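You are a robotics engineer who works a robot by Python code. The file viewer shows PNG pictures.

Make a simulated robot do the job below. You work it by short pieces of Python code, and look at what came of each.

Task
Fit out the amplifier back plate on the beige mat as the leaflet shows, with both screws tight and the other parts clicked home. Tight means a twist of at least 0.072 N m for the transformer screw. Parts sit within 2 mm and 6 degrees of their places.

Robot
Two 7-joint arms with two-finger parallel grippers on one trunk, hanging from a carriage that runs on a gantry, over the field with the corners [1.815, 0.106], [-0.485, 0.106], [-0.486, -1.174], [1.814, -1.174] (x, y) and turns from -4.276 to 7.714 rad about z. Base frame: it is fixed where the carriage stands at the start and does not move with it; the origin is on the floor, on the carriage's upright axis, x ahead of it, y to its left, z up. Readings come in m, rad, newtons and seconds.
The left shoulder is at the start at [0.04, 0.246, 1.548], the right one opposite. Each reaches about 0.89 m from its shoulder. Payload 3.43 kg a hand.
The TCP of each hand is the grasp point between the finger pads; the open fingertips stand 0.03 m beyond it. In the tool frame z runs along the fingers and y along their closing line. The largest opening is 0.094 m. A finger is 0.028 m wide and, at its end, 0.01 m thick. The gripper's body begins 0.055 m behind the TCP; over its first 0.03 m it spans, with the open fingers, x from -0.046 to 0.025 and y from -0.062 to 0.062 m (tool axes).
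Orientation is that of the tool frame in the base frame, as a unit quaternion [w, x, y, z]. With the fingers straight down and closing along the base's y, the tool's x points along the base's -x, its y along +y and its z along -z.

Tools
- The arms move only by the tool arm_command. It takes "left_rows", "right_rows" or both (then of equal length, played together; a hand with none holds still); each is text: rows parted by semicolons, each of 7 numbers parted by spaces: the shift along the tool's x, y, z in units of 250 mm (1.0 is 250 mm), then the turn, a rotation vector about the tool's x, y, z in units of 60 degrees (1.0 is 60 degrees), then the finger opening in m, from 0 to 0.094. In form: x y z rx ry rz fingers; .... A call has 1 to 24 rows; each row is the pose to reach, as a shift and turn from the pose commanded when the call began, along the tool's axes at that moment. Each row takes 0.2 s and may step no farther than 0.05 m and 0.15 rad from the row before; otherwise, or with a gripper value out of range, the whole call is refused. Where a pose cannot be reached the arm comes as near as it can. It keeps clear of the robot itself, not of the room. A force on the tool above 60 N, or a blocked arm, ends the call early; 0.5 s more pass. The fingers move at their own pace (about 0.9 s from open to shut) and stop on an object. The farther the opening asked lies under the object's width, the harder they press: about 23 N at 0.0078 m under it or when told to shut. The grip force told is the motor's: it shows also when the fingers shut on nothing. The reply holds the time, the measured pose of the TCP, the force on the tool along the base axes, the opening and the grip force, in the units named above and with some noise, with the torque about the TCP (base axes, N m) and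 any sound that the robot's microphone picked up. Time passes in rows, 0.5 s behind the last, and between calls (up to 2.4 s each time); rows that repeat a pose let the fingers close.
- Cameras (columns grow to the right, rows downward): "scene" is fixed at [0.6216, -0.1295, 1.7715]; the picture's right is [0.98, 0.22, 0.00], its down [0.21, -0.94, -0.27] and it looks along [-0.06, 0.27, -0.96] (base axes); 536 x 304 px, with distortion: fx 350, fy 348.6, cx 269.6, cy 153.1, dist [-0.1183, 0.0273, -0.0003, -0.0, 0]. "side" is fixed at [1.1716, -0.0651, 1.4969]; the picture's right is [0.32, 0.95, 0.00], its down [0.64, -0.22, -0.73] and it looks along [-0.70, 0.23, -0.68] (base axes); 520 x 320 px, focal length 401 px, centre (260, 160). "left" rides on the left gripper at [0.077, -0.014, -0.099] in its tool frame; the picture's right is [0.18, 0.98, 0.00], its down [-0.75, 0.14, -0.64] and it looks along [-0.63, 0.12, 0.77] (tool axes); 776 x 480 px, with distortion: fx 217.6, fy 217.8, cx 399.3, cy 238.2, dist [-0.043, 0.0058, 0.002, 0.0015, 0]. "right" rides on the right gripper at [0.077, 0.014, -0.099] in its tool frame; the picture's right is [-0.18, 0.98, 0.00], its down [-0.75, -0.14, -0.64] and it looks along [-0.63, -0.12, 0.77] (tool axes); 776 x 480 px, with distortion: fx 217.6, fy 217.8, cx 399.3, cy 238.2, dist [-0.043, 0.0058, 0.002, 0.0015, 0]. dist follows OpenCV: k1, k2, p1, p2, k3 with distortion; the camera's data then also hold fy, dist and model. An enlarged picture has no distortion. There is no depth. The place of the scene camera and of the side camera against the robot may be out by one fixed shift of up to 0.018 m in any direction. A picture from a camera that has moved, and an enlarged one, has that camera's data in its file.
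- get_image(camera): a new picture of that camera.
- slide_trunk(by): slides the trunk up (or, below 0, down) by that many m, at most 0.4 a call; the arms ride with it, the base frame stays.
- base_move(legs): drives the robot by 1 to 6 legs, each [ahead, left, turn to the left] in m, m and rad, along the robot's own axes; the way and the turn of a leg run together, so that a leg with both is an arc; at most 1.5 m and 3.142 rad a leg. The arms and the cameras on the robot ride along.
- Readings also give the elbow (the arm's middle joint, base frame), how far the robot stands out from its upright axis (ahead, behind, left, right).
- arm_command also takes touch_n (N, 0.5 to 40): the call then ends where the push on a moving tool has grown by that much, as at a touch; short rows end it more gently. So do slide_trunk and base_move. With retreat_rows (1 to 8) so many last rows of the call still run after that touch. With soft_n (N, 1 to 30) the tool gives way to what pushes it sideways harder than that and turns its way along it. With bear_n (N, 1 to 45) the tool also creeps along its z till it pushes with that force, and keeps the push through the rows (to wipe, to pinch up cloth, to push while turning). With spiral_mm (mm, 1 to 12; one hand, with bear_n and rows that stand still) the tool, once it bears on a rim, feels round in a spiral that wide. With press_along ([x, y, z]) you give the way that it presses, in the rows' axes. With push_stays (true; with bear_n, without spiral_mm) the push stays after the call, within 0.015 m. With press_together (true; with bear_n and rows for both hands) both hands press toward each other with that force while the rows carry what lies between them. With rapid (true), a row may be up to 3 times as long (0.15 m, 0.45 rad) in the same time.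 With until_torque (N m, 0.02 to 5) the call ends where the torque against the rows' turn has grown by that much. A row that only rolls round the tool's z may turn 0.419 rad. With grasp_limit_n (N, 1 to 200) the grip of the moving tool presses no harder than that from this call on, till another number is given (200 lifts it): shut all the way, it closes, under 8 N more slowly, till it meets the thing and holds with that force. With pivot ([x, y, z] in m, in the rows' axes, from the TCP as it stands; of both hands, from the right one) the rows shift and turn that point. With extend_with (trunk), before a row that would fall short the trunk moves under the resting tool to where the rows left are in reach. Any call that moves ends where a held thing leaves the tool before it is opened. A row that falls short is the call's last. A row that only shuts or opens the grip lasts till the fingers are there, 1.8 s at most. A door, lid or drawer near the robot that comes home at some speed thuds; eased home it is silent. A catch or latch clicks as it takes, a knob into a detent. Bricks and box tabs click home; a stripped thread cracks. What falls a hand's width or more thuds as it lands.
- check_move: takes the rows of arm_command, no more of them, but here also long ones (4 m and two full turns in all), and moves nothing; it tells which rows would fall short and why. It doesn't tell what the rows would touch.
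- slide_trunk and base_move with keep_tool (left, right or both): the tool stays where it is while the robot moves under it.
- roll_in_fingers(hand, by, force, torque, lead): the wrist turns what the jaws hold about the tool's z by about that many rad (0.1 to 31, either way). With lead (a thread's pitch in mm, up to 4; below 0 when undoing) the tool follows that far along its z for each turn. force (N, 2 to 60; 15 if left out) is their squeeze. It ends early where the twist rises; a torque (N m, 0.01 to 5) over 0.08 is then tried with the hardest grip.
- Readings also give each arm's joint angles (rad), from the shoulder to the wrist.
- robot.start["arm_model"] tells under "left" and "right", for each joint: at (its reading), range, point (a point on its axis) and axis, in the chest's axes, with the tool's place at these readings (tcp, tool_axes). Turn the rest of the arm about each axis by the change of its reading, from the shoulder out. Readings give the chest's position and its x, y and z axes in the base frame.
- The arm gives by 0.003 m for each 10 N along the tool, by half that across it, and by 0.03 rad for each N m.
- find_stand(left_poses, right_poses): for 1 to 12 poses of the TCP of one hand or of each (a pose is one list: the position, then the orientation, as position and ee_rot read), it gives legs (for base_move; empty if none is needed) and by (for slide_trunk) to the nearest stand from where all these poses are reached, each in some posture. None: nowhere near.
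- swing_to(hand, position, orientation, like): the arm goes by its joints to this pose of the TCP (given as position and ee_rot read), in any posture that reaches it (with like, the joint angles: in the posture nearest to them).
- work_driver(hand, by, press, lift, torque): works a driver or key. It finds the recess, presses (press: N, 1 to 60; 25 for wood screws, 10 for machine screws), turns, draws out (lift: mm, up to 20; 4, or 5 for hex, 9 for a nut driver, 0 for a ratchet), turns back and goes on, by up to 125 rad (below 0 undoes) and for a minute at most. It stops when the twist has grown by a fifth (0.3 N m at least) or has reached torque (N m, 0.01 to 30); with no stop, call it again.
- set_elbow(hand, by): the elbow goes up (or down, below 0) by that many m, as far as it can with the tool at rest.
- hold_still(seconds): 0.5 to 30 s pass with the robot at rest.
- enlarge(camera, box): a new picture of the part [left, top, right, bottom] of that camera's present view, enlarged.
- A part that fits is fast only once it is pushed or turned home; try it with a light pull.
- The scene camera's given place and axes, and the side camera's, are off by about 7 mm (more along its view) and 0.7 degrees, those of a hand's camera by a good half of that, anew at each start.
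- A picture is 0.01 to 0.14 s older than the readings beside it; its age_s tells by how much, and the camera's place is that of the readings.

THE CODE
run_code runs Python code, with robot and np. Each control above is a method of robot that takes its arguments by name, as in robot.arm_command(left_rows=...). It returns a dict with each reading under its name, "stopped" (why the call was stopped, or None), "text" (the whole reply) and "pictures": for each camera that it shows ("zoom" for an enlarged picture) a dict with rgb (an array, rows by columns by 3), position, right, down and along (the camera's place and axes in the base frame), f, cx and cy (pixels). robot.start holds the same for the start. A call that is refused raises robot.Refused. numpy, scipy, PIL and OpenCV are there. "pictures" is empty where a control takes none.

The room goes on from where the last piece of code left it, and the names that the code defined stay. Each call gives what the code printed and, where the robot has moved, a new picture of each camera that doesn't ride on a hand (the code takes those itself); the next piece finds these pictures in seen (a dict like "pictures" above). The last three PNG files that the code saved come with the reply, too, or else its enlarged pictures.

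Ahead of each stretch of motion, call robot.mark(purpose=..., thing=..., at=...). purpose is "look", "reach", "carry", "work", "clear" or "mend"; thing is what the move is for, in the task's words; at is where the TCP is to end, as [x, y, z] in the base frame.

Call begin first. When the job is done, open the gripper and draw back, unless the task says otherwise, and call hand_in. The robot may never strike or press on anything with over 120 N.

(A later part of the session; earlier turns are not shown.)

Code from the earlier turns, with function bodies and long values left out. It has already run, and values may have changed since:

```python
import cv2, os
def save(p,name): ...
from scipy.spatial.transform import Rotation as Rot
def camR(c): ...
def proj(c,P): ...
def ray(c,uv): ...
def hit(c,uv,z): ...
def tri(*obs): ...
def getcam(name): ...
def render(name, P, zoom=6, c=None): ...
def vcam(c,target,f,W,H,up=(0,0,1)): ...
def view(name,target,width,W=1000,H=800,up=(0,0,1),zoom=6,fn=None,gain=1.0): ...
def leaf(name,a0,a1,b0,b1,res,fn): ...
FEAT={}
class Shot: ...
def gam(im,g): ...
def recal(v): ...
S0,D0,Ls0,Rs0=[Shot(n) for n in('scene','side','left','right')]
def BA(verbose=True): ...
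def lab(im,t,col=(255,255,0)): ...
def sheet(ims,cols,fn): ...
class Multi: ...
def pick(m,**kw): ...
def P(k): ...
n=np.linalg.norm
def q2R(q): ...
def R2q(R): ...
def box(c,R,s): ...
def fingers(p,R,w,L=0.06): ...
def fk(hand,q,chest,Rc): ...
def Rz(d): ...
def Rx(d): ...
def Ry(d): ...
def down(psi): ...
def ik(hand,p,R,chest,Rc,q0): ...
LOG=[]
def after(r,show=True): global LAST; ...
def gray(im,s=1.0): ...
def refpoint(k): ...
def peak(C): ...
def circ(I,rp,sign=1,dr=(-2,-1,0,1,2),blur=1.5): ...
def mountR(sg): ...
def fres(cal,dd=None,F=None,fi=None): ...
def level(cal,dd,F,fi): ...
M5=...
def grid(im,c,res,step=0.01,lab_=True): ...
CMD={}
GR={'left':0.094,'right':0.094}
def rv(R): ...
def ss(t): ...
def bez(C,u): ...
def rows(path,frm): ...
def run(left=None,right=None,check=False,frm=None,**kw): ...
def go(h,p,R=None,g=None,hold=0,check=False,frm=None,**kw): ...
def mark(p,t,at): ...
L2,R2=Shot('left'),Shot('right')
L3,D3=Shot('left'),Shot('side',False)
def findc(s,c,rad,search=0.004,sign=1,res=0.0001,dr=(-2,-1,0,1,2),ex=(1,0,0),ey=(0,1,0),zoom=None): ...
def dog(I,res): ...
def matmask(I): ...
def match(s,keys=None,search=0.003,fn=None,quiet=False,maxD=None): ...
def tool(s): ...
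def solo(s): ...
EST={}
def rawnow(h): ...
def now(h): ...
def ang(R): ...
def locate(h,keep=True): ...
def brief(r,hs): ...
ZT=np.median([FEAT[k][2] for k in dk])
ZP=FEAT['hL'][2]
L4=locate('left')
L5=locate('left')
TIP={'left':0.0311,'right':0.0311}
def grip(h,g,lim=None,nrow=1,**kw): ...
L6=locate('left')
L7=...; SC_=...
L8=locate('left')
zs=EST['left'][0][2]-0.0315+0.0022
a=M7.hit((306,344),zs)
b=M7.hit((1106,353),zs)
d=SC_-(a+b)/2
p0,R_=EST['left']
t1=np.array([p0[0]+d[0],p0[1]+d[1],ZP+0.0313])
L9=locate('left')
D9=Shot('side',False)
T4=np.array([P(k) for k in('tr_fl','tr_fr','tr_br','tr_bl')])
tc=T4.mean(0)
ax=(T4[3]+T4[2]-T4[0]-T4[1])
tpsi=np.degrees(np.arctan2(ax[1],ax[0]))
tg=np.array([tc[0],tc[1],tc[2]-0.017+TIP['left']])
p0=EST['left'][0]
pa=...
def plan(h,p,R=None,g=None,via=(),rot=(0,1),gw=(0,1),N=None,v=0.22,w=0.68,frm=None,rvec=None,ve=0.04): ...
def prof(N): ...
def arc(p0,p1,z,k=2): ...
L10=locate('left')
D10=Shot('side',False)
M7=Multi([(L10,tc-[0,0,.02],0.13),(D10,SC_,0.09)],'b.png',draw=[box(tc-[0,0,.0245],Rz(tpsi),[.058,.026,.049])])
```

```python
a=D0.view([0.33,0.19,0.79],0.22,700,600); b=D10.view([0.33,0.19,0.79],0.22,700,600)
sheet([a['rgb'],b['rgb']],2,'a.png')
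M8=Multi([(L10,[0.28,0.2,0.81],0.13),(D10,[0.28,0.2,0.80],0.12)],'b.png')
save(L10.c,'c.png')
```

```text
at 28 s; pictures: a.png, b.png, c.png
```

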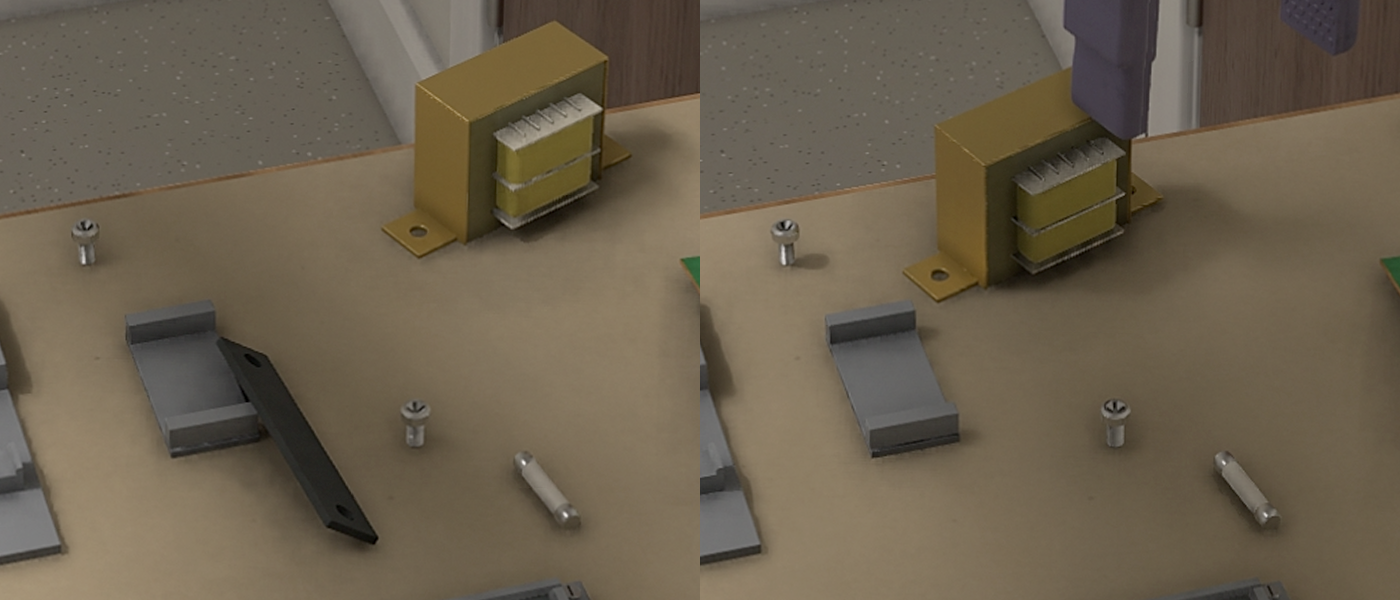

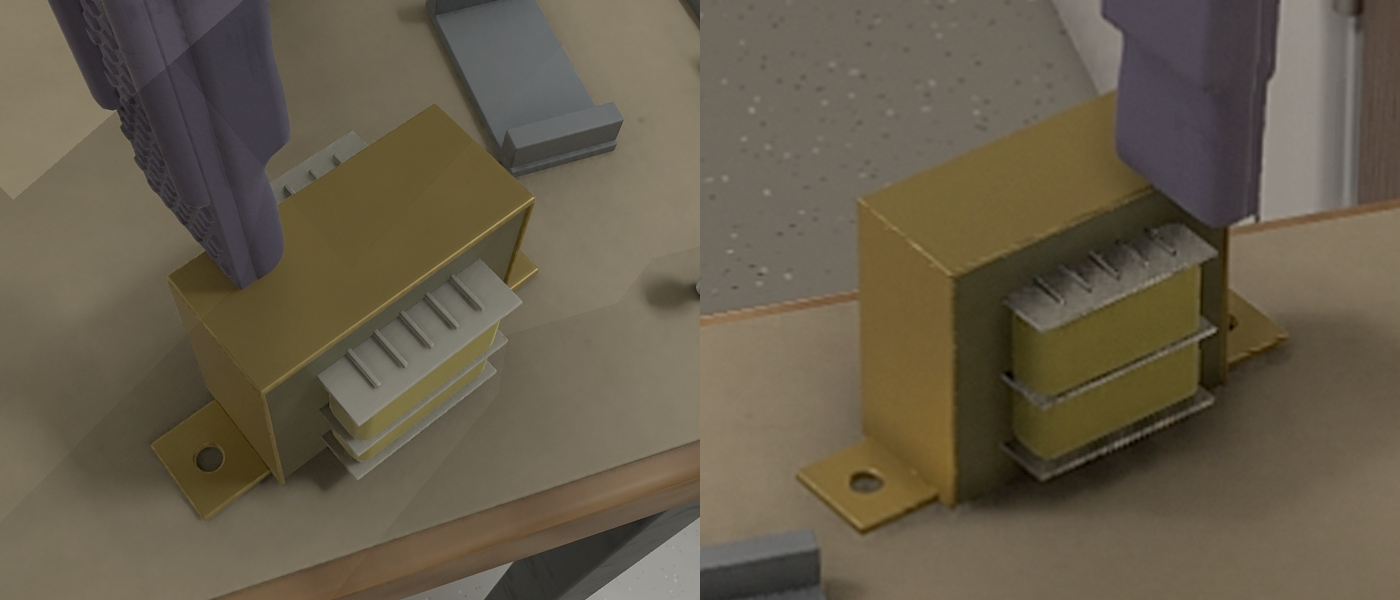

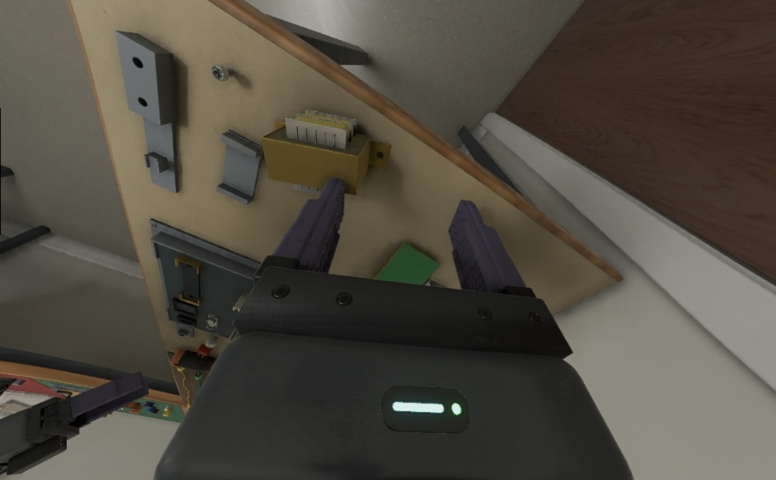

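```python
pick(M8,tr_fl=[(534,199),(858,199)],tr_fr=[(436,104),(952,275)])
zt_=(P('tr_fl')[2]+P('tr_fr')[2])/2
T4=np.array([P('tr_fl'),P('tr_fr'),M8.hit((168,277),zt_),M8.hit((262,391),zt_)]); tc=T4.mean(0); ax=(T4[3]+T4[2]-T4[0]-T4[1]); tpsi=np.degrees(np.arctan2(ax[1],ax[0])); print(T4,tc,tpsi)
h1=M8.hit((208,459),ZT+0.0016); h2=M8.hit((866,480),ZT+0.0016); print(h1,h2,(h1+h2)/2,n(h1-h2),np.degrees(np.arctan2(*(h1-h2)[[1,0]])))
tg=np.array([tc[0],tc[1],tc[2]-0.017+TIP['left']]); EST['left']=CMD['left']; p0=EST['left'][0]
mark('mend','transformer',tg)
hi=tg+[0,0,0.025]
r=go('left',hi,down(tpsi-90),0.074,via=[p0+[0,0,0.035],p0+[0,0,0.035],hi+[0,0,0.008]],v=0.1)
L11=locate('left')
M7=Multi([(L11,tc-[0,0,.01],0.13)],'b.png',cols=1,W=600,H=450,draw=[box(tc-[0,0,.0245],Rz(tpsi),[.058,.026,.049])])
```

```text
tr_fl [0.2801 0.1665 0.828 ] [0.0, 0.0]
tr_fr [0.3051 0.1757 0.828 ] [0.3, 0.3]
[[0.2801 0.1665 0.828 ]
 [0.3051 0.1757 0.828 ]
 [0.2843 0.2302 0.828 ]
 [0.2601 0.2207 0.828 ]] [0.2824 0.1983 0.828 ] 110.5937764904073
[0.2687 0.234  0.7805] [0.2955 0.163  0.7805] [0.2821 0.1985 0.7805] 0.07593875307500103 110.73898087033277
left t 29.8 [0.2832 0.1958 0.8676] err [ 0.8 -2.5  0.5] [-1.  6.  0.] F [0.1, 0.3, 0.3] T [0.0, 0.01, -0.02] w 0.0738 gf 0.1 q [ 0.29  0.1   0.16  1.23 -0.83 -1.51 -0.61] zc 1.4182
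 loc left 7 j_fl b_l b_r d51 d53 d54 d55 max 0.06 d [ 0.  -0.9  1.   0.  -0.2  0.3] sd [0.11 0.15 0.34]
 true [0.2832 0.196  0.867 ] psi 20.68 tilt [-0.41 -0.06] vs est [ 0.8 -2.3 -0.1] [-1.1  7.2  1.4]
at 30 s; pictures: scene, side, b.png
```

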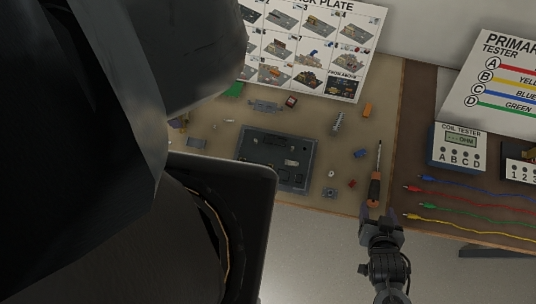

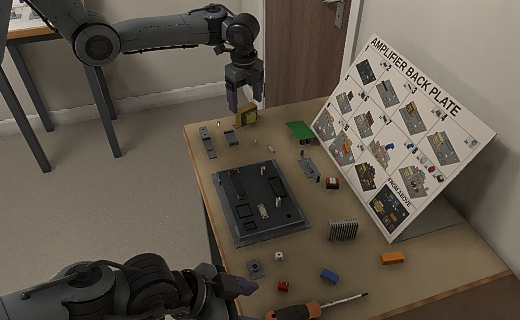

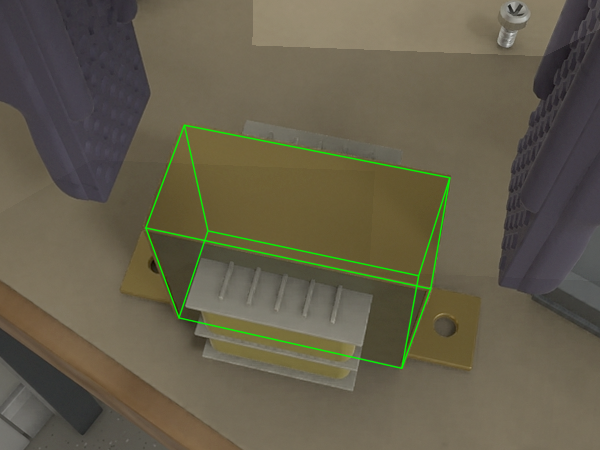

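```python
mark('reach','transformer',tg)
r=go('left',tg-[0,0.0005,0],down(tpsi-90),via=[tg+[0,0,0.02]],v=0.04)
assert abs(r['left_wrist_force'][2])<4
r=grip('left',0.0,200)
L12=locate('left'); assert 0.05<r['left_grip_width']<0.06
p0,R_=EST['left']; hg=p0[2]-ZT
t1=np.array([SC_[0],SC_[1],ZP+hg+0.0135])
mark('carry','transformer',[t1[0],t1[1],ZP+hg+0.002])
r=go('left',t1,down(90.05),via=arc(p0,t1,0.905,3),rot=(0.12,0.9),v=0.18)
L13=locate('left'); D13=Shot('side',False)
p1,R1_=EST['left']; c=p1+R1_@[0,0,hg-0.0245]
M7=Multi([(L13,FEAT['hL']+[0,0,.01],0.04),(L13,FEAT['hR']+[0,0,.01],0.04),(D13,FEAT['hR']+[0,0,.01],0.05)],'b.png',cols=3,W=500,H=500,draw=[box(c,R1_,[.026,.058,.049])])
```

```text
left t 31.3 [0.2817 0.1994 0.8425] err [-0.7  1.6  0.4] [ 2. -3.  2.] F [0.2, -0.2, 0.4] T [-0.03, -0.03, 0.0] w 0.0738 gf 0.1 q [ 0.31  0.15  0.09  1.13 -0.78 -1.4  -0.62] zc 1.4182
left t 32.3 [0.2813 0.1982 0.8414] err [-1.1  0.4 -0.7] [ 1. -2.  1.] F [-0.5, -1.9, 0.1] T [0.11, 0.12, 0.01] w 0.0588 gf 22.9 q [ 0.31  0.15  0.09  1.13 -0.78 -1.41 -0.62] zc 1.4182
  >> None | left_mean force: [-0.28, -0.02, 0.28] / right_mean force: [0.04, 0.1, -0.05]
 loc left 8 j_fl b_l b_r d47 d51 d53 d54 d55 max 0.17 d [ 0.6 -0.8  1.5  0.2  0.3  0. ] sd [0.11 0.12 0.23]
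 true [0.2819 0.1986 0.8418] psi 20.74 tilt [0.16 0.04] vs est [-0.5  0.8 -0.3] [ 0.7 -2.8  2.6]
left t 35.9 [0.5327 0.1002 0.872 ] err [-1.7 -0.2  1.1] [ 1. -0. -7.] F [-1.7, -0.3, -4.9] T [0.01, 0.02, 0.02] w 0.0588 gf 23.2 q [ 0.04 -0.03 -0.46  1.56 -0.2  -1.61  0.61] zc 1.4182
 loc left 23 j_fl j_fr hG g_bl g_br g_fl g_fr b_l b_r lf6 d0 d2 d31 d38 d42 d44 d46 d47 d51 d52 d53 d54 d55 max 0.29 d [-1.4  0.1  1.1 -0.8  0.6  0.3] sd [0.07 0.04 0.04]
 true [0.5335 0.0996 0.8721] psi 89.72 tilt [ 0.07 -0.01] vs est [-0.9 -0.9  1.2] [-0.1 -1.3 -5.8]
at 36 s; pictures: scene, side, b.png
```

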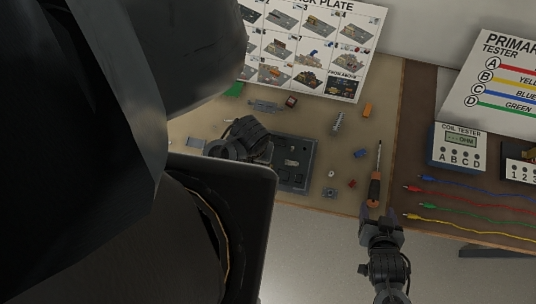

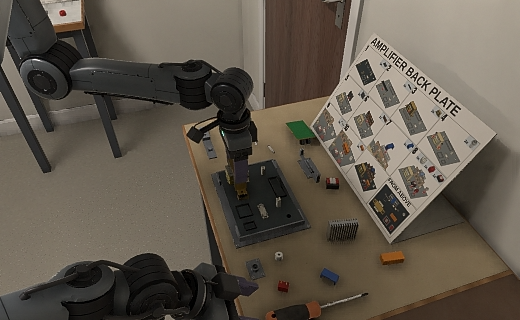

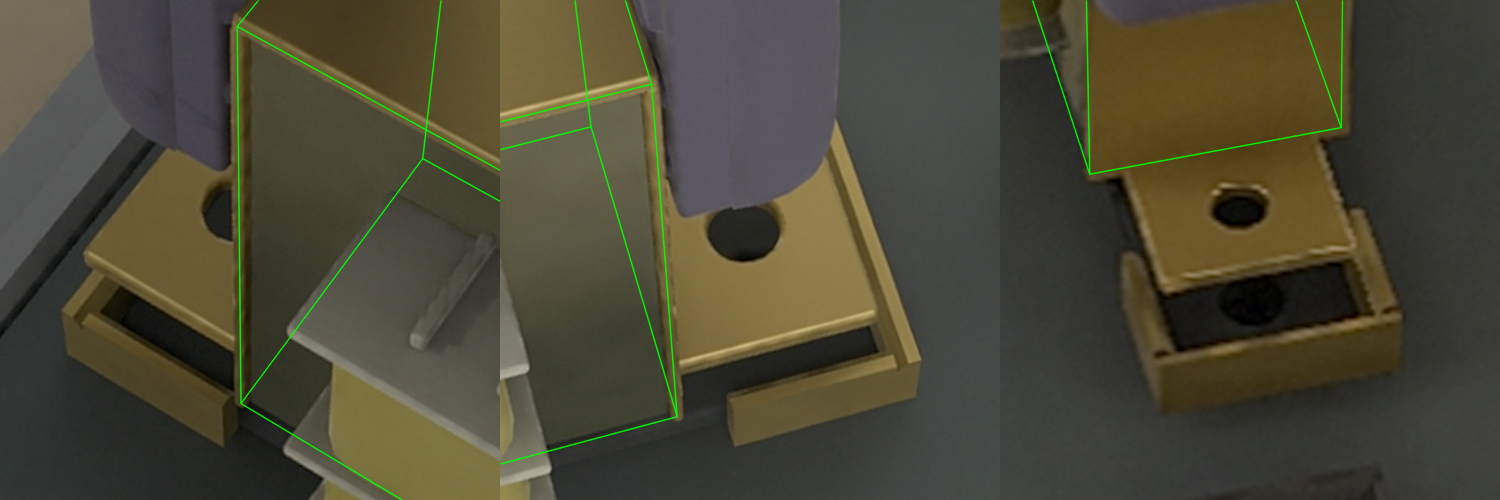

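```python
hr,e=M7.tri((746,230),(1241,205)); cr,e2=M7.tri((875,311),(1163,277)); cl=M7.hit((84,251),cr[2]); print(hr-FEAT['hR'],e,cr-FEAT['hR'],e2,cl-FEAT['hL'])
yaw=np.degrees(np.arctan2(*(cr-cl)[[1,0]])); cen=hr-Rz(yaw)@[0.038,0,0]; d=SC_-cen; print(yaw,d)
p0,R_=EST['left']; t2=np.array([p0[0]+0.7*d[0],p0[1]+0.7*d[1],ZP+hg+0.0012])
assert n(d[:2])<0.002 and abs(yaw)<1
r=go('left',t2,Rz(0.6*(0.08-yaw))@R_,via=[[t2[0],t2[1],p0[2]-0.001]]*2,v=0.012,hold=1)
L14=locate('left'); D14=Shot('side',False); print('foot bottom',EST['left'][0][2]-hg-ZP)
def ring(c,r,R=np.eye(3)): t=np.linspace(0,2*np.pi,33); return np.array(c)+(np.c_[np.cos(t),np.sin(t),0*t]*r)@np.asarray(R).T
M7=Multi([(L14,FEAT['hL']+[0,0,.004],0.04),(L14,FEAT['hR']+[0,0,.004],0.04),(D14,FEAT['hR']+[0,0,.004],0.04)],'b.png',cols=3,W=500,H=500,draw=[[ring(FEAT[k]+[0,0,.0037],.003) for k in('hL','hR')]])
```

```text
[-0.0007 -0.0009  0.016 ] [0.2, 0.2] [ 0.0068 -0.0106  0.0162] [0.0, 0.0] [-0.0087 -0.0101  0.0162]
-0.27841129384830365 [ 0.0007  0.0007 -0.016 ]
left t 37.7 [0.5348 0.1001 0.8602] err [0.9 0.1 1.6] [1. 2. 5.] F [-0.8, -1.8, 3.0] T [0.0, -0.24, -0.07] w 0.0588 gf 23.1 q [ 0.04 -0.02 -0.47  1.52 -0.19 -1.57  0.62] zc 1.4184
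 loc left 14 j_fl j_fr hG g_bl g_fl b_l b_r lf6 d47 d51 d52 d53 d54 d55 max 0.31 d [-1.1  1.6  0.2 -0.9  1.4 -0.6] sd [0.07 0.05 0.05]
 true [0.535  0.1003 0.8608] psi 90.16 tilt [0.03 0.01] vs est [1.1 0.3 2.2] [0.3 0.7 4.1]
foot bottom 0.0033505225090704194
at 38 s; pictures: scene, side, b.png
```

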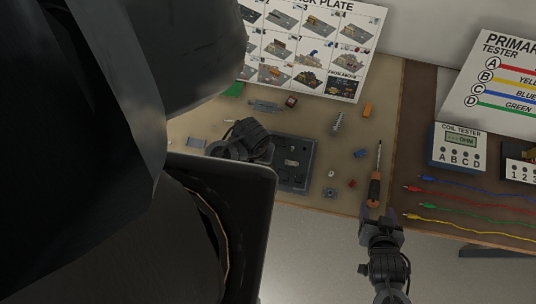

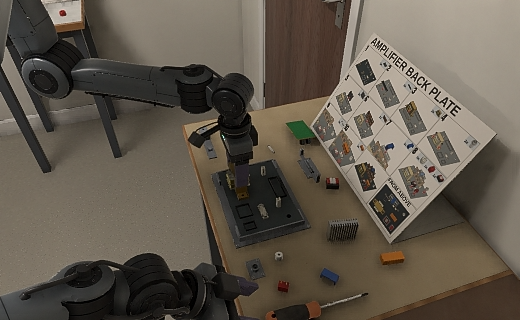

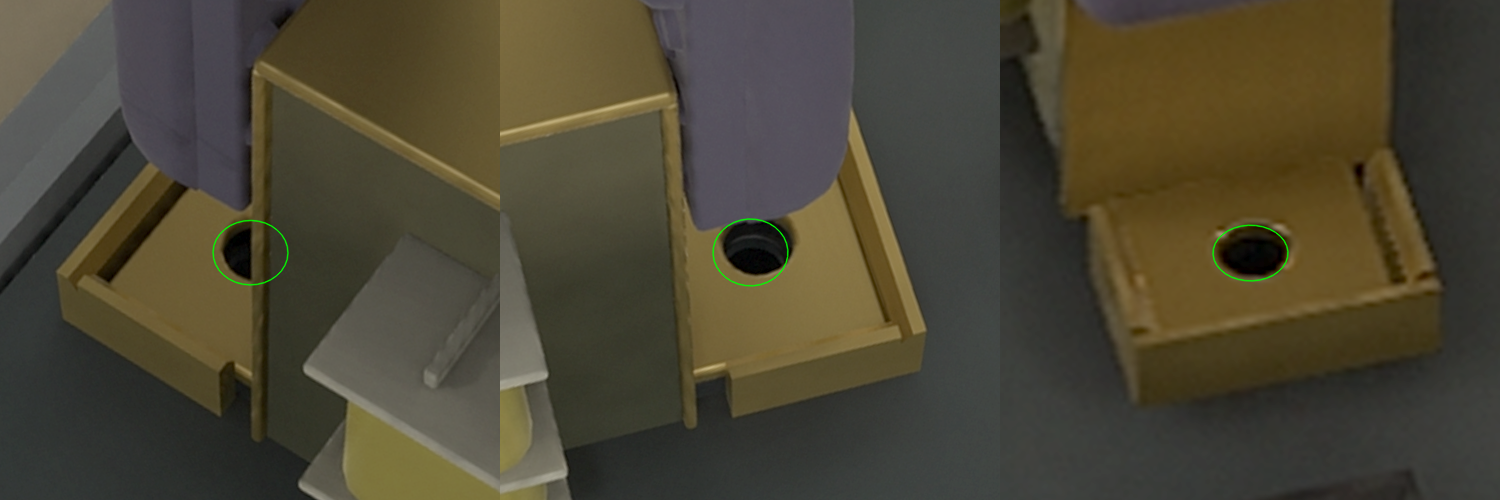

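```python
hr,e=M7.tri((760,243),(1256,247)); print(hr-FEAT['hR'],e)
ims=[]
for s,k in((L14,'hL'),(L14,'hR'),(D14,'hR')):
    c=FEAT[k]+[0,0,hr[2]-ZP]; im=np.ascontiguousarray(gam(s.ortho(c,0.016,0.016,0.00004),1.6)); cv2.circle(im,(200,200),int(2.5/0.04),(0,255,0),1,cv2.LINE_AA); ims.append(im); print(findc(s,c,0.0031,0.002)[0]-FEAT[k],findc(s,c,0.0031,0.002)[1:])
sheet(ims,3,'a.png')
```

```text
[0.0008 0.0001 0.005 ] [0.2, 0.2]
[ 0.0007 -0.      0.005 ] (0.43, 0.0029)
[ 0.0007 -0.      0.005 ] (0.66, 0.0029)
[ 0.001 -0.     0.005] (0.8, 0.0029)
at 38 s; pictures: a.png
```

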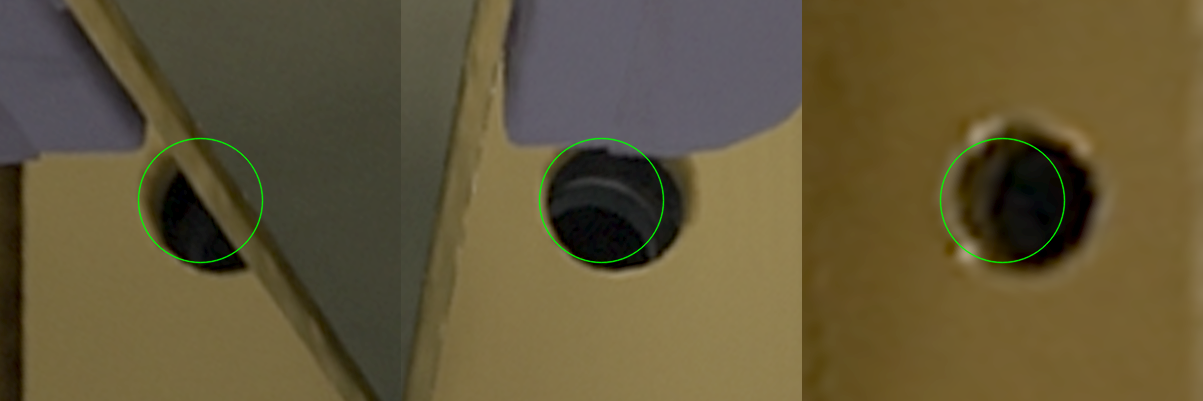

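```python
def rel(h,steps,g=None,**kw):
    # steps: shifts in base axes from the commanded pose (mm), with an optional turn about the vertical (deg)
    p,R=now(h); return run(**{h:[(p+np.array(s[:3])/1000,Rz(s[3] if len(s)>3 else 0)@R,GR[h] if g is None else g) for s in steps]},**kw)
mark('carry','transformer',[SC_[0],SC_[1],0.8605])
r=rel('left',[(-0.1,0,1.5),(-0.4,0,2.4),(-0.75,0,2.4),(-0.75,0,2.0),(-0.75,0,1.2),(-0.75,0,1.2)])
def holes():
    global L14,D14
    L14=locate('left'); D14=Shot('side',False); ims=[]
    for s,k in((L14,'hL'),(L14,'hR'),(D14,'hR')):
        c=FEAT[k]+[0,0,0.0048]; im=np.ascontiguousarray(gam(s.ortho(c,0.016,0.016,0.00005),1.6)); cv2.circle(im,(160,160),50,(0,255,0),1,cv2.LINE_AA); ims.append(im); f=findc(s,c,0.0029,0.002); print(np.round((f[0]-FEAT[k])*1e3,2),f[1:])
    sheet(ims,3,'a.png')
holes()
```

```text
left t 39.0 [0.5335 0.1009 0.8606] err [-0.7  0.5 -1.4] [-0.  0.  1.] F [1.4, -1.1, -2.6] T [0.01, 0.02, -0.02] w 0.0588 gf 23.0 q [ 0.04 -0.02 -0.47  1.52 -0.19 -1.57  0.62] zc 1.4182
 loc left 20 j_fl j_fr hG g_bl g_br g_fl g_fr b_l b_r lf6 d2 d31 d38 d44 d46 d47 d51 d53 d54 d55 max 0.30 d [-0.7  0.3  0.2 -0.1  0.3 -1.1] sd [0.06 0.04 0.04]
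 true [0.5341 0.1007 0.8608] psi 90.18 tilt [ 0.07 -0.05] vs est [-0.1  0.4 -1.2] [-1.1 -0.6  0.3]
[-0.23  0.29  4.8 ] (0.41, 0.0028)
[-0.28  0.09  4.8 ] (0.79, 0.0026999999999999997)
[0.   0.44 4.8 ] (0.83, 0.0026999999999999997)
at 39 s; pictures: scene, side, a.png
```

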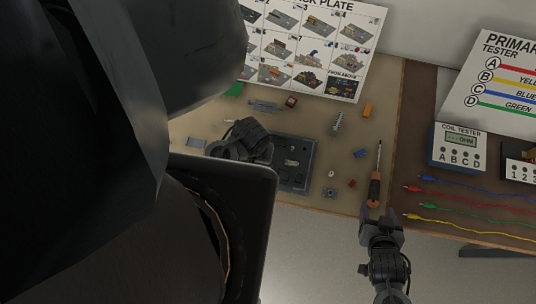

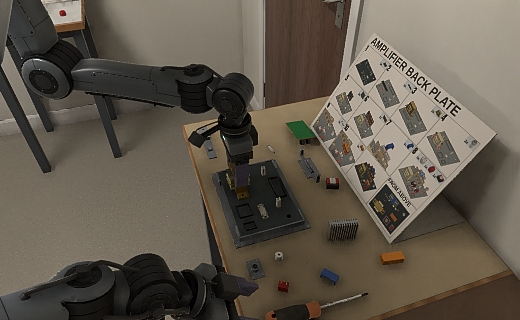

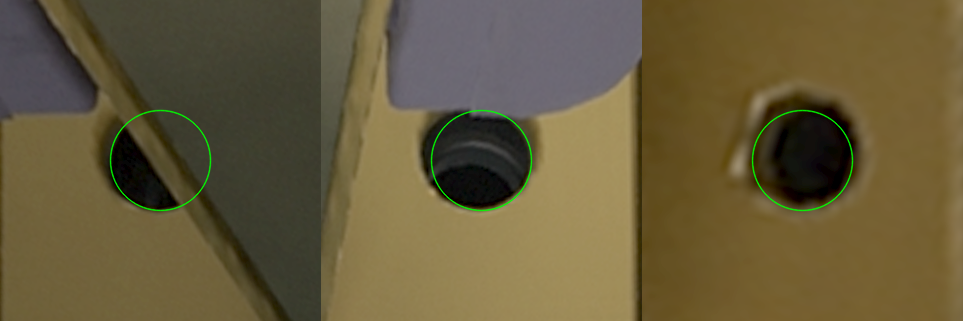

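```python
pick(M5,scA=[(167,172),(567,131),(967,182),(1329,139)],scB=[(160,556),(566,516),(943,572)])
print(P('scA')[2]-ZT,P('scB')[2]-ZT)
mark('clear','transformer',EST['left'][0]+[0,0,0.03])
r=grip('left',0.070)
holes()
sA=P('scA'); p0=EST['left'][0]; hi=np.array([sA[0]+0.008,sA[1],ZT+0.022+TIP['left']])
mark('reach','transformer screw',[hi[0],hi[1],ZT+0.0105+TIP['left']])
r=go('left',hi,down(0),0.022,via=arc(p0,hi,0.915,3),rot=(0.12,0.9),gw=(0.3,1),v=0.2)
L15=locate('left'); D15=Shot('side',False)
def screwm(top,R=np.eye(3)):
    top=np.array(top); R=np.asarray(R); return [ring(top,.00285,R),ring(top-R@[0,0,.001],.0045,R),ring(top-R@[0,0,.0048],.0045,R),ring(top-R@[0,0,.0145],.0025,R)]
M7=Multi([(L15,sA-[0,0,.005],0.03),(D15,sA-[0,0,.005],0.03),(D15,FEAT['hR']+[0,0,.004],0.03)],'b.png',cols=3,W=450,H=450,draw=[screwm(sA),[ring(FEAT['hR']+[0,0,.0048],.0029)]])
```

```text
scA [0.3895 0.1932 0.7936] [0.1, 0.1, 0.1, 0.2]
scB [0.2733 0.1176 0.7934] [0.2, 0.1, 0.1]
0.014694139164213027 0.014499359016395097
left t 39.8 [0.5328 0.0999 0.859 ] err [-1.3 -0.8 -1.8] [1. 0. 1.] F [-0.3, -0.5, -0.1] T [0.0, 0.01, 0.02] w 0.0695 gf 0.1 q [ 0.04 -0.02 -0.47  1.52 -0.19 -1.57  0.62] zc 1.4182
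  >> None | left_mean force: [0.48, -1.01, 0.08] / right_mean force: [0.07, -0.05, 0.19]
 loc left 11 j_fl j_fr hG b_l b_r lf6 d47 d51 d53 d54 d55 max 0.22 d [ 0.4  0.2 -0.7 -1.9  1.8 -0.1] sd [0.07 0.05 0.07]
 true [0.5341 0.1007 0.8596] psi 90.20 tilt [ 0.03 -0.01] vs est [ 0.   0.  -1.2] [0.8 0.6 0.4]
[-0.3   0.38  4.8 ] (0.43, 0.0028)
[-0.16  0.51  4.8 ] (0.84, 0.0028)
[-0.13  0.5   4.8 ] (0.81, 0.0028)
left t 43.5 [0.3964 0.1924 0.8327] err [-1.  -0.8  0.7] [ 2. -2. -3.] F [0.6, -0.6, -0.5] T [0.0, -0.01, -0.01] w 0.0219 gf 0.1 q [ 0.32  0.1  -0.18  1.13 -0.82 -1.37 -0.67] zc 1.4182
 loc left 9 j_bl j_fl b_r lf0 lf1 lf2 d47 d51 d54 max 0.19 d [-0.4  0.   0.1  1.3  1.2  0.1] sd [0.05 0.08 0.08]
 true [0.397  0.1933 0.8326] psi -0.16 tilt [0.08 0.12] vs est [-0.4  0.1  0.7] [ 2.1 -1.5 -2.8]
at 44 s; pictures: scene, side, a.png, b.png
```

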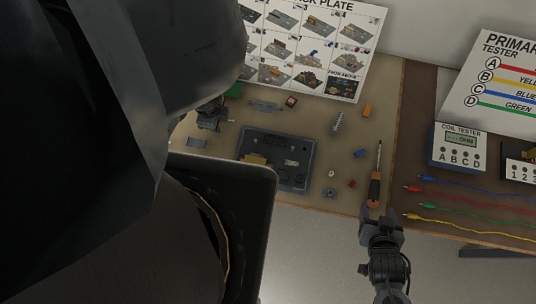

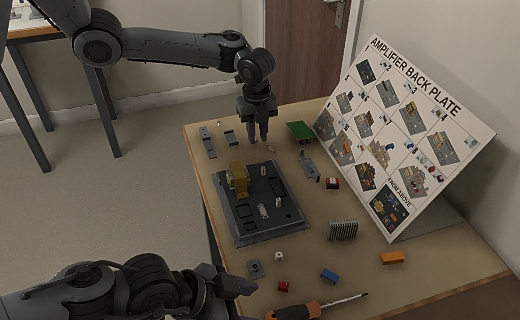

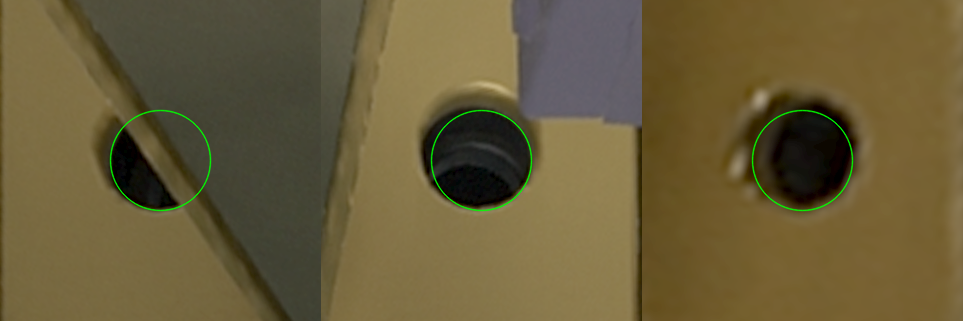

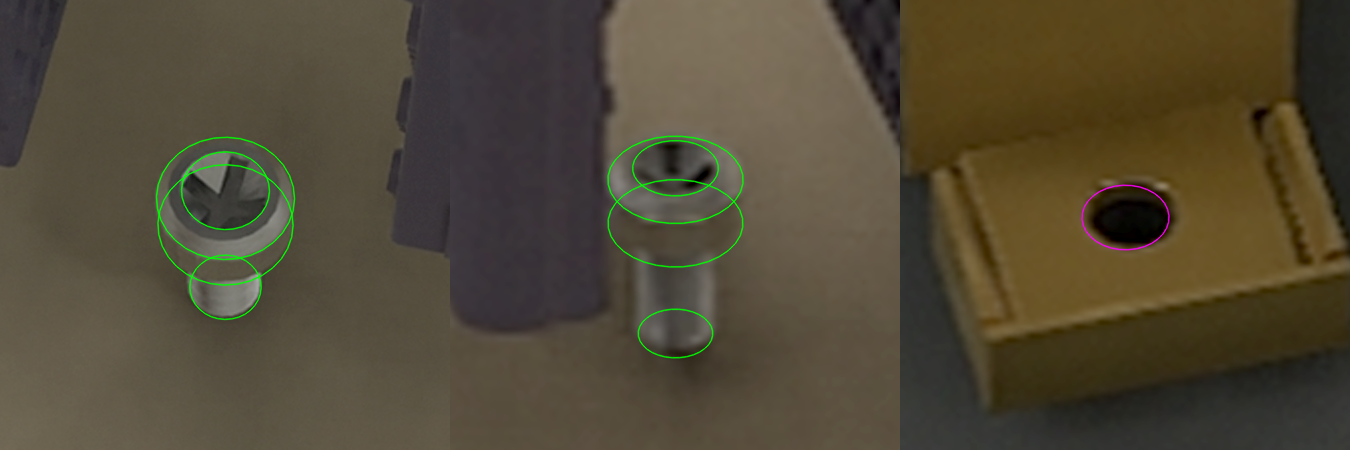

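```python
tg=np.array([sA[0]+0.008,sA[1],ZT+0.0100+0.0308])
r=go('left',tg,down(0),0.016,v=0.02)
L16=locate('left'); p,R=EST['left']; print('screw in tool',np.round(R.T@(sA-p)*1e3,2))
M7=Multi([(L16,sA-[0,0,.003],0.03)],'b.png',cols=1,W=450,H=450,draw=[screwm(sA)])
```

```text
left t 45.0 [0.3974 0.1933 0.8199] err [-0.1  0.1  0.3] [ 2. -2. -2.] F [0.3, 0.4, 0.2] T [0.02, 0.01, 0.01] w 0.0161 gf 0.2 q [ 0.34  0.11 -0.23  1.08 -0.78 -1.32 -0.68] zc 1.4182
 loc left 8 j_fl b_r lf0 lf1 lf2 d47 d51 d54 max 0.13 d [-0.7  0.1 -1.1  0.9 -0.8  0.9] sd [0.05 0.08 0.08]
 true [0.3973 0.1935 0.8193] psi -0.16 tilt [0.07 0.18] vs est [-0.1  0.3 -0.4] [ 3.1 -1.1 -2.8]
screw in tool [ 7.88 -0.41 25.73]
at 45 s; pictures: scene, side, b.png
```

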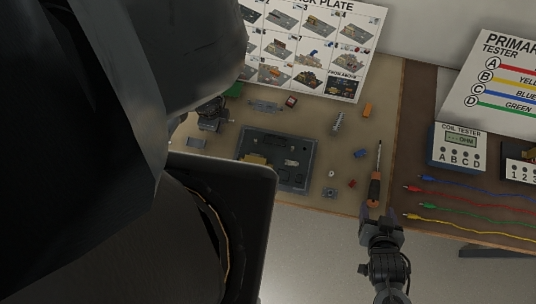

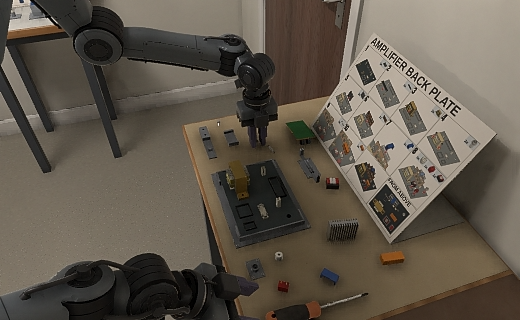

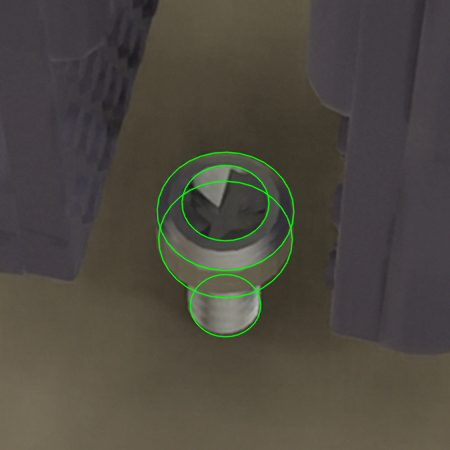

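```python
r=grip('left',0.0,7)
L17=locate('left'); p,R=EST['left']; SIN=R.T@(sA-p); SAX=R.T@[0,0,1.]; print('screw in tool',np.round(SIN*1e3,2))
M7=Multi([(L17,sA-[0,0,.003],0.03)],'b.png',cols=1,W=450,H=450,draw=[screwm(sA)])
```

```text
left t 46.1 [0.3974 0.1924 0.818 ] err [ 0.1 -1.1 -1.3] [-8.  0.  8.] F [0.1, -0.7, 0.8] T [0.02, 0.03, 0.02] w 0.0087 gf 11.9 q [ 0.34  0.11 -0.22  1.07 -0.78 -1.32 -0.68] zc 1.4182
  >> None | left_mean force: [-0.06, -0.08, 0.0] / right_mean force: [0.01, 0.15, -0.11]
 loc left 7 j_fl b_r lf0 lf1 lf2 d47 d51 max 0.13 d [ 1.5  0.4 -1.4  0.6  1.5 -0.7] sd [0.05 0.09 0.08]
 true [0.3978 0.1931 0.8189] psi 0.23 tilt [ 0.11 -0.22] vs est [ 0.5 -0.4 -0.4] [-6.9 -0.8  6.8]
screw in tool [ 8.41  0.25 25.28]
at 46 s; pictures: scene, side, b.png
```

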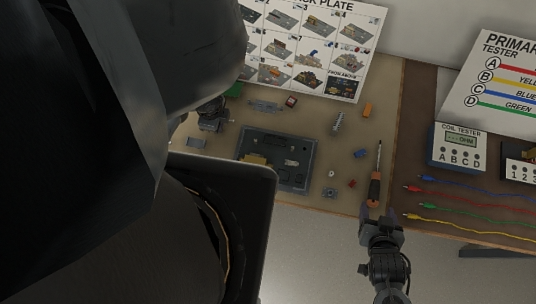

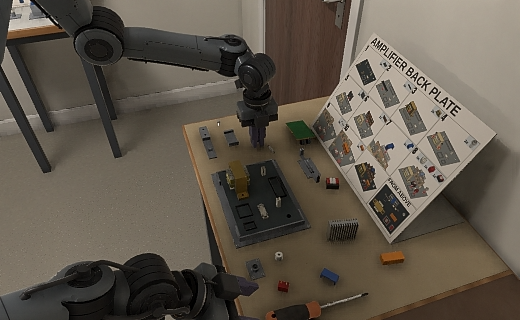

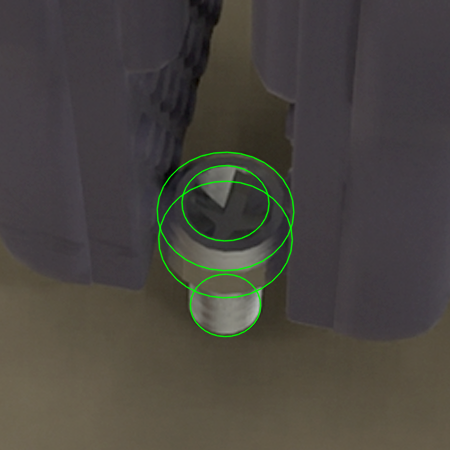

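```python
def held(h,loc): p,R=now(h); return p+R@loc
HR=FEAT['hR']+[-0.0001,0.0003,0]; Rt=Rot.align_vectors([[0,0,1.]],[down(0)@SAX])[0].as_matrix()@down(0)
def scr_t(H,z): return H+[0,0,z+0.0146]-Rt@SIN
mark('carry','transformer screw',scr_t(HR,0))
p0=now('left')[0]; t1=scr_t(HR,0.046)+[0.001,0,0]
r=go('left',t1,Rt,via=[p0+[0,0,0.05],p0+[0,0,0.1],p0+[0.03,0,0.1],t1+[0,0.01,0.04],t1+[0,0,0.04],t1+[0,0,0.02]],v=0.2,grasp_limit_n=18)
L18=locate('left'); D18=Shot('side',False); top=held('left',SIN)
M7=Multi([(L18,top-[0,0,.003],0.03),(D18,top-[0,0,.02],0.09)],'b.png',cols=2,W=450,H=450,draw=[screwm(top)])
```

```text
left t 49.2 [0.5813 0.0995 0.881 ] err [-0.3 -1.2  0.5] [-1.  3. -5.] F [0.0, -0.3, -0.3] T [0.0, 0.0, -0.01] w 0.0082 gf 17.6 q [ 0.15 -0.11 -0.42  1.42 -0.87 -1.62 -0.32] zc 1.4182
 loc left 19 j_bl j_fr hG s_bl s_br s_fl s_fr g_fl lf3 lf4 lf5 lf7 lf9 lf11 d26 d28 d42 d54 d55 max 0.30 d [ 2.   0.1  0.2 -0.   0.6  1.2] sd [0.08 0.07 0.09]
 true [0.5823 0.1002 0.8808] psi -0.27 tilt [ 0.   -0.24] vs est [ 0.7 -0.4  0.4] [-0.3  1.9 -4.7]
at 49 s; pictures: scene, side, b.png
```

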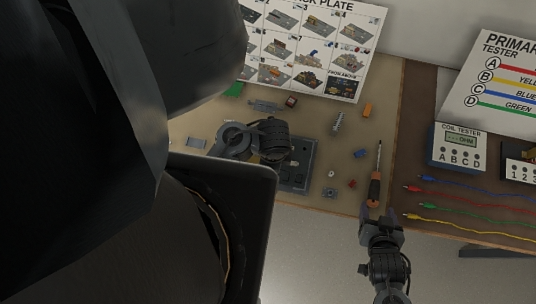

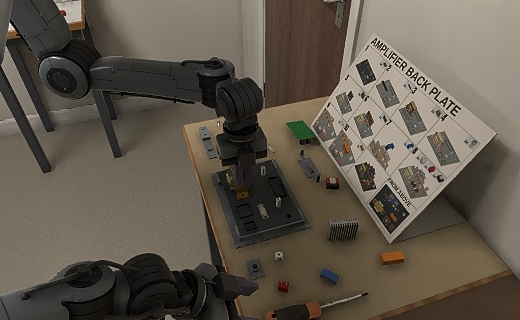

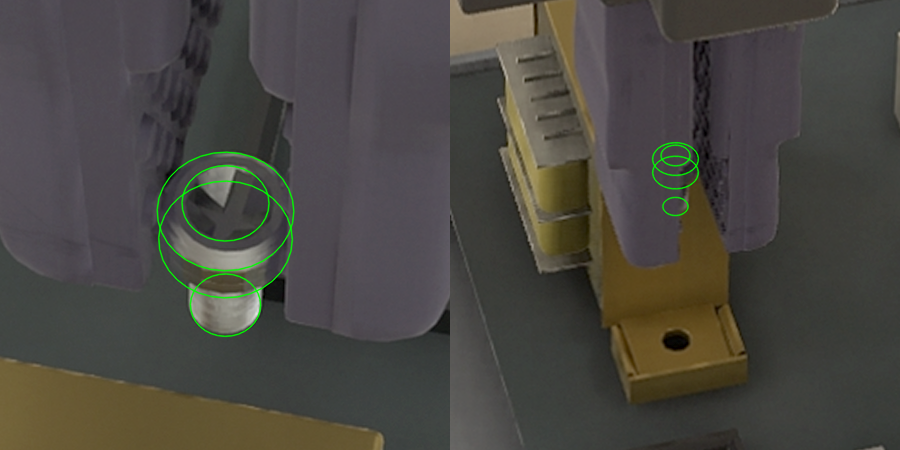

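```python
STIP=SIN-0.0146*SAX
def tipoff(H): return np.round((held('left',STIP)-H)*1e3,2)
t2=scr_t(HR,0.0075)
r=go('left',t2,Rt,via=[t2+[0,0,0.03]],v=0.05,ve=0.012)
L19=locate('left'); print('tip',tipoff(HR))
D19=Shot('side',False); R3=locate('right'); top=held('left',SIN)
M7=Multi([(D19,top-[0,0,.01],0.04),(R3,top-[0,0,.01],0.05)],'b.png',cols=2,W=500,H=450,draw=[screwm(top)[2:],[ring(HR+[0,0,.0048],.0029)]])
```

```text
left t 50.6 [0.5783 0.1003 0.8415] err [-2.3 -0.3 -0.4] [-2.  2.  5.] F [-0.2, 0.4, -0.2] T [0.03, 0.03, -0.03] w 0.0082 gf 17.0 q [ 0.2  -0.04 -0.54  1.3  -0.79 -1.47 -0.29] zc 1.4182
 loc left 15 j_bl j_fr hG s_bl s_br s_fl s_fr lf4 lf5 lf7 lf11 d28 d42 d54 d55 max 0.28 d [-1.1 -0.8 -0.4  0.6  1.2  0.9] sd [0.07 0.06 0.08]
 true [0.5794 0.1009 0.8413] psi 0.27 tilt [-0.06 -0.22] vs est [-1.2  0.3 -0.6] [-0.1  3.   4.8]
tip [-1.31  0.26  6.89]
 loc right 12 j_fr g_br g_fl g_fr lf0 lf1 lf2 lf3 lf4 lf8 lf10 d46 max 0.07 d [-0.7  0.1  1.1  0.2 -0.3 -0.8] sd [0.14 0.2  0.17]
 true [0.8711 0.0205 0.873 ] psi 88.48 tilt [ 0.05 40.26] vs est [-0.4 -0.3  0.2] [-0.8 -0.5 -1.1]
at 51 s; pictures: scene, side, b.png
```

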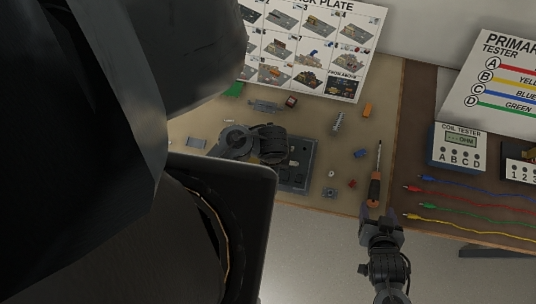

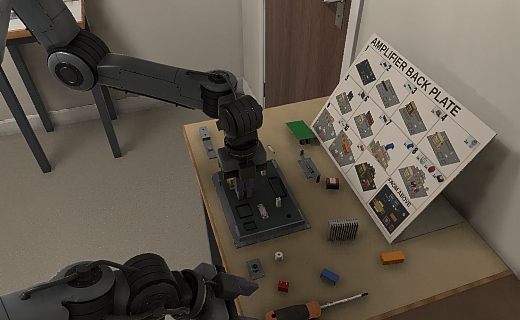

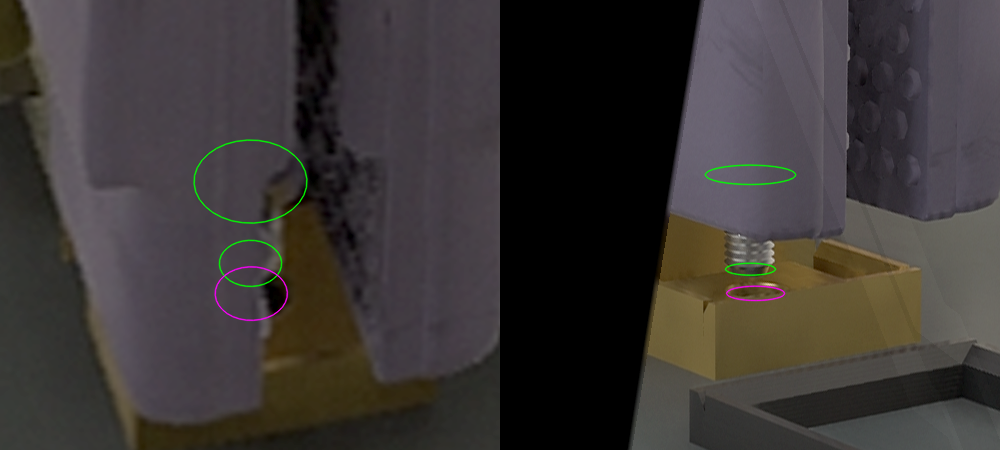

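```python
r=rel('left',[(0.6,-0.1,-0.4),(1.15,-0.2,-1.0),(1.15,-0.2,-1.3)])
L19=locate('left',False); o=tipoff(HR); print('tip',o)
if n(o[:2])<0.7:
    dx,dy=-0.7*o[:2]; dz=-(o[2]-0.3)
    r=rel('left',[(dx,dy,dz*f) for f in(0.08,0.25,0.5,0.75,0.92,1,1,1)])
    L19=locate('left',False); o=tipoff(HR); print('tip',o)
R3=locate('right',False); top=held('left',SIN); D19=Shot('side',False)
M7=Multi([(D19,top-[0,0,.01],0.04),(R3,top-[0,0,.01],0.04)],'b.png',cols=2,W=500,H=400,draw=[screwm(top)[2:],[ring(HR+[0,0,.0048],.0029)]])
```

```text
left t 51.4 [0.5802 0.1009 0.8397] err [-0.4  0.1 -0.3] [-2. -2. -1.] F [-0.3, 0.4, 0.3] T [0.0, 0.02, 0.0] w 0.0082 gf 17.8 q [ 0.21 -0.04 -0.55  1.29 -0.78 -1.46 -0.29] zc 1.4182
 loc left 14 j_bl hG s_bl s_br s_fl s_fr lf4 lf5 lf7 lf11 d28 d42 d54 d55 max 0.26 d [-1.6 -1.8 -0.7  0.1  0.2  0.5] sd [0.08 0.06 0.1 ]
 true [0.5806 0.101  0.8391] psi 0.22 tilt [-0.04 -0.21] vs est [ 0.   0.3 -1. ] [ 0.2 -0.3 -1. ]
tip [-0.13  0.34  4.63]
left t 53.1 [0.58   0.1006 0.8353] err [-0.7 -0.2  0.6] [-1. -0.  1.] F [-0.4, -0.5, 0.4] T [-0.01, -0.03, 0.01] w 0.0082 gf 16.8 q [ 0.21 -0.03 -0.56  1.28 -0.78 -1.44 -0.29] zc 1.4182
  >> None | left_mean force: [-0.27, -0.12, -0.14] / right_mean force: [-0.09, 0.36, 0.27]
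 loc left 13 j_bl hG s_bl s_br s_fl s_fr lf4 lf5 lf7 d28 d42 d54 d55 max 0.25 d [-0.1 -0.8 -0.3  0.8  0.5  0.7] sd [0.07 0.07 0.1 ]
 true [0.5805 0.1012 0.8354] psi 0.27 tilt [-0.06 -0.18] vs est [-0.2  0.4  0.7] [0.6 0.2 0.9]
tip [-0.28  0.56  1.01]
 loc right 12 j_fr g_br g_fl g_fr lf0 lf1 lf2 lf3 lf4 lf8 lf10 d46 max 0.08 d [-0.7  0.2  1.2  0.2 -0.4 -0.9] sd [0.14 0.2  0.17]
 true [0.8712 0.0205 0.8731] psi 88.49 tilt [ 0.05 40.26] vs est [0.1 0.1 0.1] [ 0.1 -0.1  0. ]
at 53 s; pictures: scene, side, b.png
```

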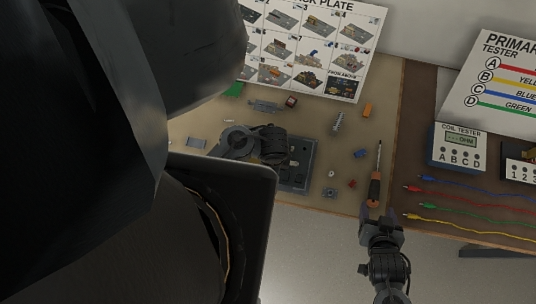

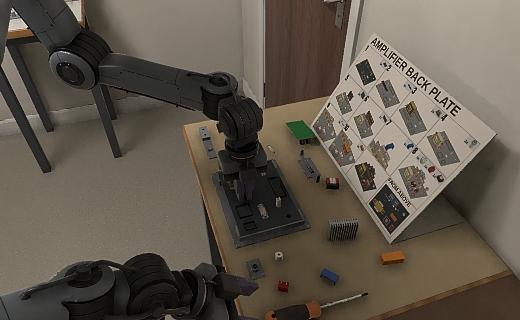

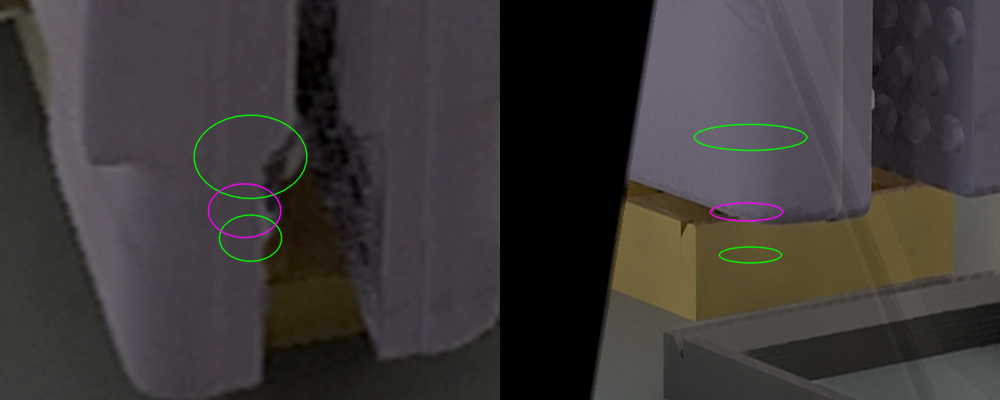

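```python
r=rel('left',[(0.2,-0.5,-0.1),(0.35,-0.9,-0.5),(0.35,-0.9,-1.2),(0.35,-0.9,-1.9),(0.35,-0.9,-1.9),(0.35,-0.9,-1.9)])
L19=locate('left',False); o=tipoff(FEAT['hR']); print('tip vs thread',o); save(L19.c,'a.png')
```

```text
left t 54.4 [0.5806 0.0995 0.8337] err [-0.2 -0.8  0.1] [ 0. -0. -1.] F [-0.1, -1.3, -0.5] T [-0.02, 0.02, 0.01] w 0.0082 gf 17.3 q [ 0.21 -0.03 -0.56  1.28 -0.77 -1.44 -0.29] zc 1.4182
  >> None | left_mean force: [0.25, 1.1, -0.45] / right_mean force: [0.27, 0.08, -0.07]
 loc left 14 j_bl hL hG s_bl s_br s_fl s_fr lf4 lf5 lf7 d28 d42 d54 d55 max 0.43 d [-0.6 -2.4  1.3 -0.9  0.5 -0.2] sd [0.06 0.05 0.09]
 true [0.5809 0.0999 0.8335] psi 0.33 tilt [-0.09 -0.06] vs est [ 0.1 -0.4  0. ] [2.  0.5 1.1]
tip vs thread [ 0.03 -0.38 -0.88]
at 54 s; pictures: scene, side, a.png
```

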